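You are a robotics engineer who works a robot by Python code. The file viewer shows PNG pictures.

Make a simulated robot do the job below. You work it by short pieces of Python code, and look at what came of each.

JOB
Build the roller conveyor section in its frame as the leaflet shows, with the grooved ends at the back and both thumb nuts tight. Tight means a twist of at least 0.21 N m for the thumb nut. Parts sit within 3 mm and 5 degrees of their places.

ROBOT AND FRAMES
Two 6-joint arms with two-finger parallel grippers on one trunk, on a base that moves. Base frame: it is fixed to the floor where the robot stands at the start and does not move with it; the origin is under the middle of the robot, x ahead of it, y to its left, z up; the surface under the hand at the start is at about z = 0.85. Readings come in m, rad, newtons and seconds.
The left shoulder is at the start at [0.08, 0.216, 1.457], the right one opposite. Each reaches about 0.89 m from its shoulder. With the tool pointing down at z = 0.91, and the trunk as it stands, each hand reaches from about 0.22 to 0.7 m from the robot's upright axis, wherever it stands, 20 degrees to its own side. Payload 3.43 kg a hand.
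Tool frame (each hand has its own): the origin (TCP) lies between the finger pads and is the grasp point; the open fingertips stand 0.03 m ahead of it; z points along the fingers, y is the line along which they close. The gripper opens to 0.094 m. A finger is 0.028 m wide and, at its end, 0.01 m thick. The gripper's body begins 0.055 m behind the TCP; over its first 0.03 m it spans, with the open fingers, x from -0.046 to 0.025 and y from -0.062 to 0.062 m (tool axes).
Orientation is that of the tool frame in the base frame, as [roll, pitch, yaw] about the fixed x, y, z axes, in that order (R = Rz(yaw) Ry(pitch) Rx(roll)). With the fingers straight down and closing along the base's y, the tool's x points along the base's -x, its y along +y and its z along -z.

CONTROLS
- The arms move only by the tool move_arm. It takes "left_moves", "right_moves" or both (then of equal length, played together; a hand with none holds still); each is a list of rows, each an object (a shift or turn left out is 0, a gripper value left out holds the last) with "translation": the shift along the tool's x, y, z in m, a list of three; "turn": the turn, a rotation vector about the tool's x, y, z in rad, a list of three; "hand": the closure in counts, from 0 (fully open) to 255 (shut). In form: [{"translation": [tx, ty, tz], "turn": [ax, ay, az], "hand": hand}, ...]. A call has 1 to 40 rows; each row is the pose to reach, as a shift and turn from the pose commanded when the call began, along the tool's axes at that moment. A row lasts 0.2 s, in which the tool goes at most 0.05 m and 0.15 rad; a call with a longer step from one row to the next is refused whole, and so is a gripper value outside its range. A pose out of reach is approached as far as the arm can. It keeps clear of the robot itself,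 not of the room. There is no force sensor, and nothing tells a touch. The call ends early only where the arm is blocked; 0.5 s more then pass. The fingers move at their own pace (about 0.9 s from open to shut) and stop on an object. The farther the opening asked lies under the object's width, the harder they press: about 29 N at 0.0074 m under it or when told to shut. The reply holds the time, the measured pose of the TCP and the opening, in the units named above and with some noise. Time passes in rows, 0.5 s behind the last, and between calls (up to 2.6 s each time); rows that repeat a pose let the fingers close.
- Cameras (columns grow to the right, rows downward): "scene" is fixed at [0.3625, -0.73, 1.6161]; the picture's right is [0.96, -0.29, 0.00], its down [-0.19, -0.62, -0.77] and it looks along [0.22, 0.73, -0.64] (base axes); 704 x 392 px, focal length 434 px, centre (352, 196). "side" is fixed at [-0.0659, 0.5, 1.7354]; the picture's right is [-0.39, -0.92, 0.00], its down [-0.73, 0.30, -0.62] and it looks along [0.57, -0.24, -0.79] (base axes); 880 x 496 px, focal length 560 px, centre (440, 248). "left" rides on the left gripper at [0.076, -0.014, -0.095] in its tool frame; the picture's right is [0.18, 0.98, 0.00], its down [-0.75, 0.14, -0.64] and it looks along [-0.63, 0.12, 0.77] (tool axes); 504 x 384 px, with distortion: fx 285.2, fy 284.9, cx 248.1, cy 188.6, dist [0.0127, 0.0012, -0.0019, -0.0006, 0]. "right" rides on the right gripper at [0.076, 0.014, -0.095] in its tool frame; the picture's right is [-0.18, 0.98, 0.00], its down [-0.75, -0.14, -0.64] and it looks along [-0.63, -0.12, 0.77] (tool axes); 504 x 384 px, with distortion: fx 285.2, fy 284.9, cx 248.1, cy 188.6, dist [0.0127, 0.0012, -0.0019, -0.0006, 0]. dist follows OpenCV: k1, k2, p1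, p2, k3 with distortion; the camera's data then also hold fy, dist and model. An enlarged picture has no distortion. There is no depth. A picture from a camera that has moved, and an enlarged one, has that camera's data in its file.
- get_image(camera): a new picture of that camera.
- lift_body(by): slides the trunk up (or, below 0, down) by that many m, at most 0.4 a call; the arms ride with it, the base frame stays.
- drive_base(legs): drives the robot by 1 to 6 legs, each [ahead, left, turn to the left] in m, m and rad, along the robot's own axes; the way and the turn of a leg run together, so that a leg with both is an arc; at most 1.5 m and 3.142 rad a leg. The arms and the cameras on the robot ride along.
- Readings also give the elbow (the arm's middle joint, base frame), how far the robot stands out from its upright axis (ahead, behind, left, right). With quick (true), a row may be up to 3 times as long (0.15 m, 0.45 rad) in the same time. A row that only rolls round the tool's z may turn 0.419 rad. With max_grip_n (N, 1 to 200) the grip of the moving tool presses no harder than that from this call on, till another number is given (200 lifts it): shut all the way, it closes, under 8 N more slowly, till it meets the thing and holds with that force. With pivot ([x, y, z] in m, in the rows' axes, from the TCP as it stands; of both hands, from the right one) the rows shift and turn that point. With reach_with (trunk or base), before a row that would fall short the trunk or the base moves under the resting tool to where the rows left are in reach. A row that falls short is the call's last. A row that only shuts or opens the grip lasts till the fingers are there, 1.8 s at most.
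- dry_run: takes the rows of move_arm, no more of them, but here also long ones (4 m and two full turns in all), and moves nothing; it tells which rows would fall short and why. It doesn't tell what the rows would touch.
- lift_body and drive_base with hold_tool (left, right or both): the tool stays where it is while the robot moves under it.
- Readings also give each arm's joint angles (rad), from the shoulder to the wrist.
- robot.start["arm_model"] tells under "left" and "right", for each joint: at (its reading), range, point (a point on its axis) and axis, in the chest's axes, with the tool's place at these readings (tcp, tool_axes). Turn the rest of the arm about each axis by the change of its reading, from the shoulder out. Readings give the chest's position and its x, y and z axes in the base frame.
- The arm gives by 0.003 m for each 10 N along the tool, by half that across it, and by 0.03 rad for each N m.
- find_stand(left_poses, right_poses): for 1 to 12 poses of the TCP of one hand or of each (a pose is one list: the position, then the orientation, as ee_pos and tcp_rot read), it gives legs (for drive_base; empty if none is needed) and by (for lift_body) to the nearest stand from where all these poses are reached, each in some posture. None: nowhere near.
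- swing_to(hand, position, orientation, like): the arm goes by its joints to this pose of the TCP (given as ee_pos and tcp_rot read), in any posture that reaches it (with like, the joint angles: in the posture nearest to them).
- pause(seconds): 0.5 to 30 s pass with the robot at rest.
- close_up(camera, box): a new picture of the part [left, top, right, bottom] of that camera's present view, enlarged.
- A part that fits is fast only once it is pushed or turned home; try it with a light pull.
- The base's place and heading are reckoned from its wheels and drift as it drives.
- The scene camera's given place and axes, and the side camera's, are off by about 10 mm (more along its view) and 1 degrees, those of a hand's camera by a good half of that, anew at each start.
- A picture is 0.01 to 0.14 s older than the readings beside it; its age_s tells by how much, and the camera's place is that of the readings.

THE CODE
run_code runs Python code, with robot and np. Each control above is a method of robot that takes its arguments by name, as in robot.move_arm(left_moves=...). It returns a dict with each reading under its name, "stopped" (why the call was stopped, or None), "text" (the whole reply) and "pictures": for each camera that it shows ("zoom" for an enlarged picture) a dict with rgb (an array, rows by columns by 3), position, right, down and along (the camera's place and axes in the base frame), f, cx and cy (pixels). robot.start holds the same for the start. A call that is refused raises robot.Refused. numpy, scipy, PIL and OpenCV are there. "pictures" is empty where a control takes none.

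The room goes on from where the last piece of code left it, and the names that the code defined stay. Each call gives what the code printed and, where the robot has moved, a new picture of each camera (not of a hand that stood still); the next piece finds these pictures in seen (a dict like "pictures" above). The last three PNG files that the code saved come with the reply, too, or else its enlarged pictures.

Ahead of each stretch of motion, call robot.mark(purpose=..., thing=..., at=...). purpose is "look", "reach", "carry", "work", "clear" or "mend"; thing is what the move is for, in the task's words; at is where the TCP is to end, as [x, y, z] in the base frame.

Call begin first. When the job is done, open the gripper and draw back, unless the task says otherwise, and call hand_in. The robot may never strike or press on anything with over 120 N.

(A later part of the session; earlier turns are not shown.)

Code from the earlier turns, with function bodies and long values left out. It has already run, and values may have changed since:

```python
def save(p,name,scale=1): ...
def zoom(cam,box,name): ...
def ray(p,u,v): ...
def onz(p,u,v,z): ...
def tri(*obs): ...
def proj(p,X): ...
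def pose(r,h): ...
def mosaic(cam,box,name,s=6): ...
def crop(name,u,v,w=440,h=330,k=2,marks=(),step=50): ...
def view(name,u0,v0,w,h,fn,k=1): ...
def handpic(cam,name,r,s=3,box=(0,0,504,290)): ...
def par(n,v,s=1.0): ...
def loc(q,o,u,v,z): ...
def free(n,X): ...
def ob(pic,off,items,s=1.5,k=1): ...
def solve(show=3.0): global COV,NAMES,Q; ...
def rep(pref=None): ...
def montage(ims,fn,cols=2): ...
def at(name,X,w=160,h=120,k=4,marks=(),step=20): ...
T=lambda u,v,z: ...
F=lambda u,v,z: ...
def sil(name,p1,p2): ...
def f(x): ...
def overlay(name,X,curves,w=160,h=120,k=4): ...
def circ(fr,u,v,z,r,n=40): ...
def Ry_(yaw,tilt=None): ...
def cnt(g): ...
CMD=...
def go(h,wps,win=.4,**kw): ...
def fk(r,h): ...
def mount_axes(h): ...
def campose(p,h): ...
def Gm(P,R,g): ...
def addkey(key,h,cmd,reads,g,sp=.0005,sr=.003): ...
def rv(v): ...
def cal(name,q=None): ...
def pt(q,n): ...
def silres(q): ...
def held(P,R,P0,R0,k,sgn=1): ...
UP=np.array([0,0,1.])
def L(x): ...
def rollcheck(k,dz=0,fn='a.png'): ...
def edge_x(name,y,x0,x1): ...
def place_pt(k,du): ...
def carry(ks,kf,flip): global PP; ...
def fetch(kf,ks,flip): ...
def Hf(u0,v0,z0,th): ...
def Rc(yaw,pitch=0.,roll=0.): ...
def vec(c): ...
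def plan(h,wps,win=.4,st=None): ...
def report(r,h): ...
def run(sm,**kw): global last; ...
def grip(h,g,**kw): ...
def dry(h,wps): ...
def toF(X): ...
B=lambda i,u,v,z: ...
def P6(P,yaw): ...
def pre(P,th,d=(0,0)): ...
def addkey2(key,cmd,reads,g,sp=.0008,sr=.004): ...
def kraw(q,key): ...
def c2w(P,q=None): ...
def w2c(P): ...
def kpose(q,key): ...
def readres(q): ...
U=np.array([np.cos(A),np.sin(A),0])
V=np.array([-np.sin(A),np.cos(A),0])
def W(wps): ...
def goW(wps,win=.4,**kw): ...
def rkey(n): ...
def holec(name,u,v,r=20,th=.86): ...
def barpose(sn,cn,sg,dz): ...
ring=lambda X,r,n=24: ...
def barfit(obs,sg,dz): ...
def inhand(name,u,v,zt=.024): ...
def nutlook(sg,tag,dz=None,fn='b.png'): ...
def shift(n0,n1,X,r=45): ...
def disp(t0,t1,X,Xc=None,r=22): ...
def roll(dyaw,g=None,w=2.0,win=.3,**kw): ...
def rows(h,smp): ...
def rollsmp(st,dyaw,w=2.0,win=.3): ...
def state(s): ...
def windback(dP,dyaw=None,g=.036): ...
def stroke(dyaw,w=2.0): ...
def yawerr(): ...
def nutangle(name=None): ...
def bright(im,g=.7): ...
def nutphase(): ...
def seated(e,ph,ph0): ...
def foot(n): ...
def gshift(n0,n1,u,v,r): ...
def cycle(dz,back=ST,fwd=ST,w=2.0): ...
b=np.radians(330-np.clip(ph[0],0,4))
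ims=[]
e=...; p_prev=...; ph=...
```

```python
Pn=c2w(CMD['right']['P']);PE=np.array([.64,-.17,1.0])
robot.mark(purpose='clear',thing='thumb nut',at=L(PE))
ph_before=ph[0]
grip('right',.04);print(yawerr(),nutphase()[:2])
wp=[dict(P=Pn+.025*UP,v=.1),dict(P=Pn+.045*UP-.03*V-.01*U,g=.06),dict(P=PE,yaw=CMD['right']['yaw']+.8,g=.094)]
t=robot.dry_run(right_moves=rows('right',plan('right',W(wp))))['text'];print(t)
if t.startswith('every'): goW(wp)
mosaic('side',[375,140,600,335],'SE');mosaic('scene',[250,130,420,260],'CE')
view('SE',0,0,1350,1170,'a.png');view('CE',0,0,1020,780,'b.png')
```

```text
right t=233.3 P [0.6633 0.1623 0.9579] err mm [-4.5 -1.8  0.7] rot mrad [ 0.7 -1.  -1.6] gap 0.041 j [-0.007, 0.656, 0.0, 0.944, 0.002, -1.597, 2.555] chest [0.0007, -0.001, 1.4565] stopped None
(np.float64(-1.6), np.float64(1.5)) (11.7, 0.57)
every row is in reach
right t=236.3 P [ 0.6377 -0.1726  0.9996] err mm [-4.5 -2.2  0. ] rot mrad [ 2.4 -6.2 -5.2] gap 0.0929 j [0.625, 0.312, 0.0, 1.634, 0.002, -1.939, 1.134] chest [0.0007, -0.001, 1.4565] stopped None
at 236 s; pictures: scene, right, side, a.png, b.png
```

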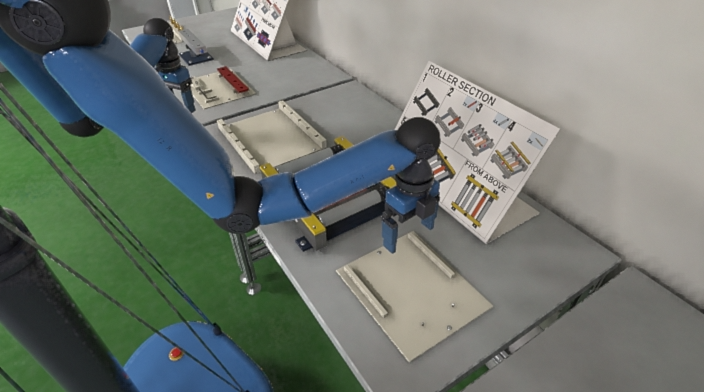

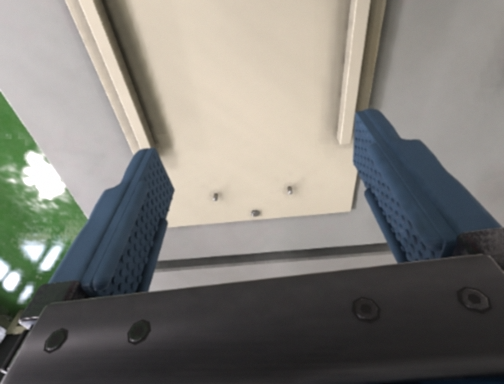

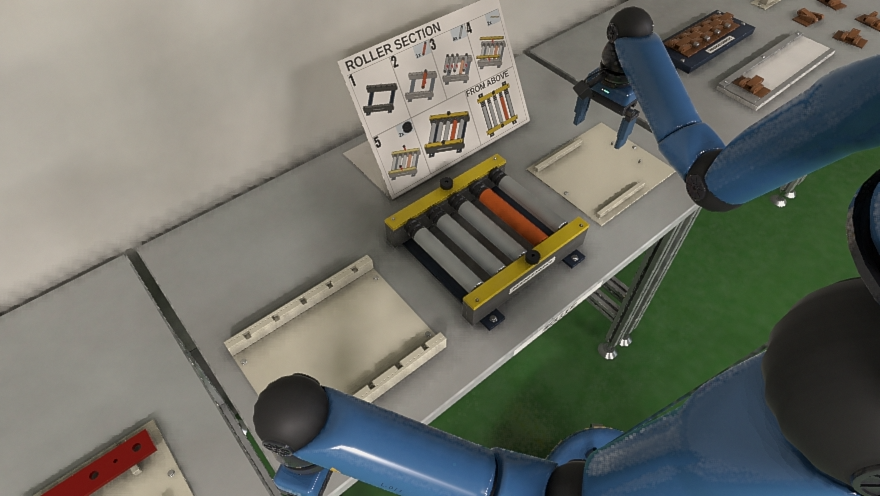

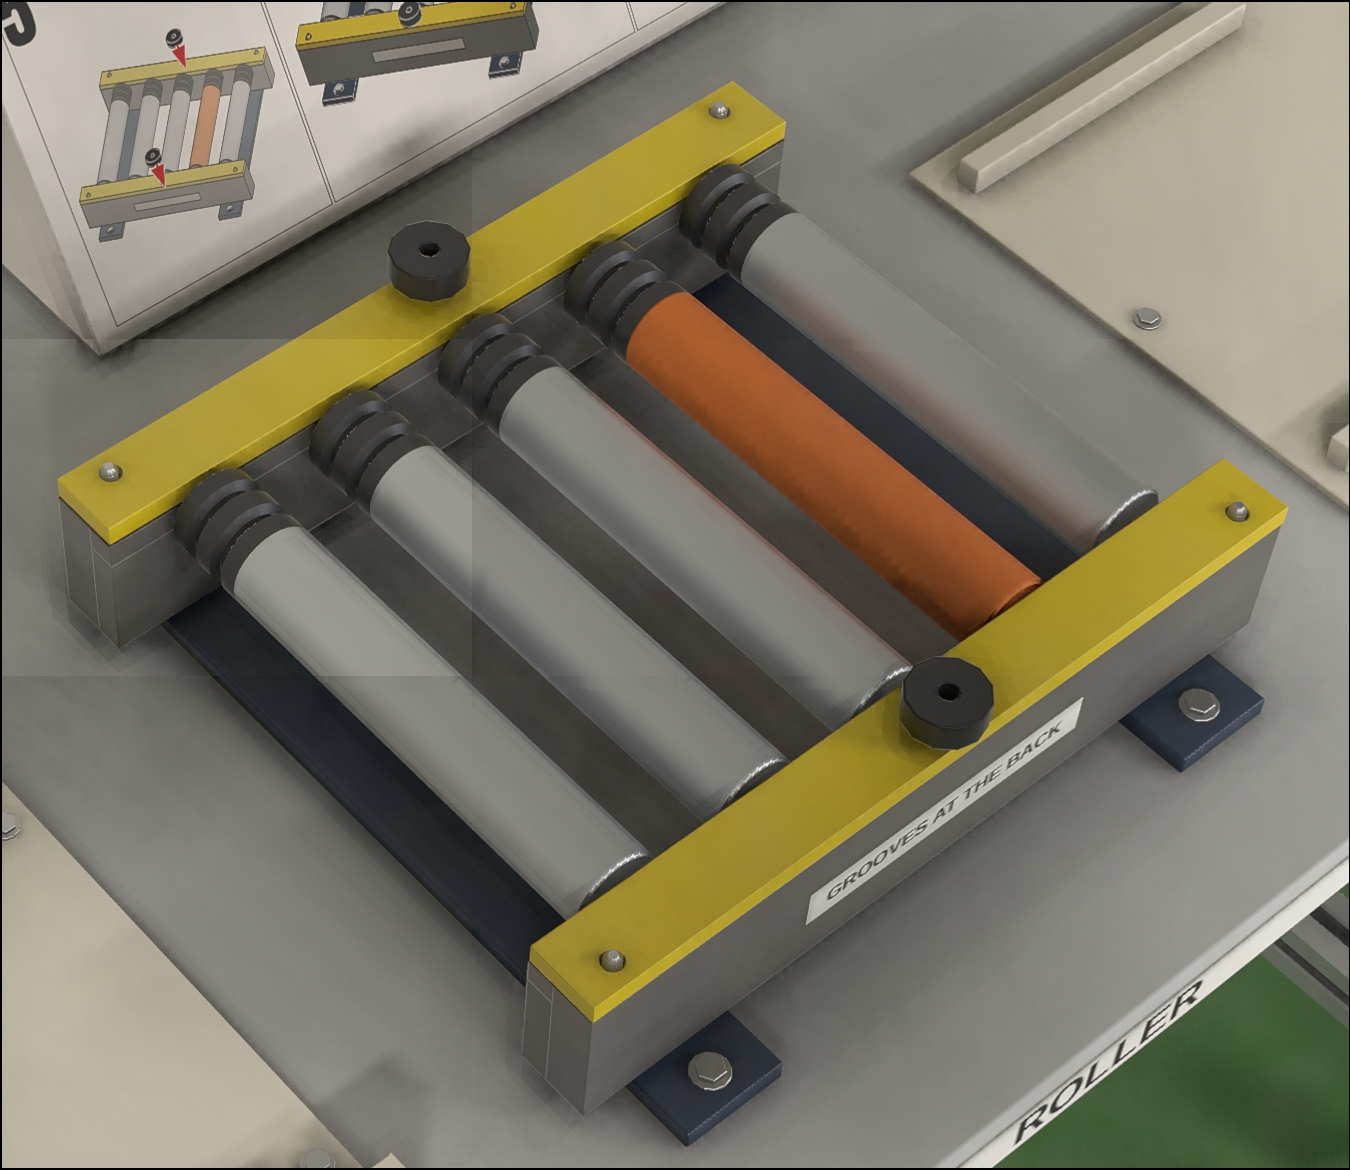

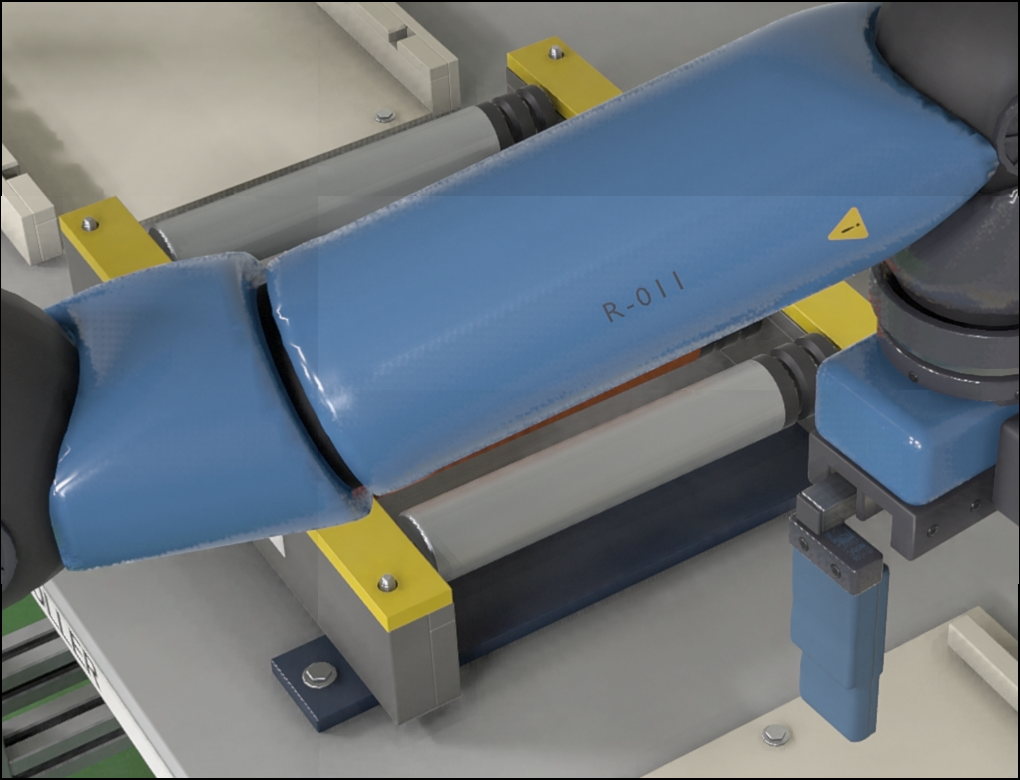

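Request:
hand_in()

```text
Handed in.
```

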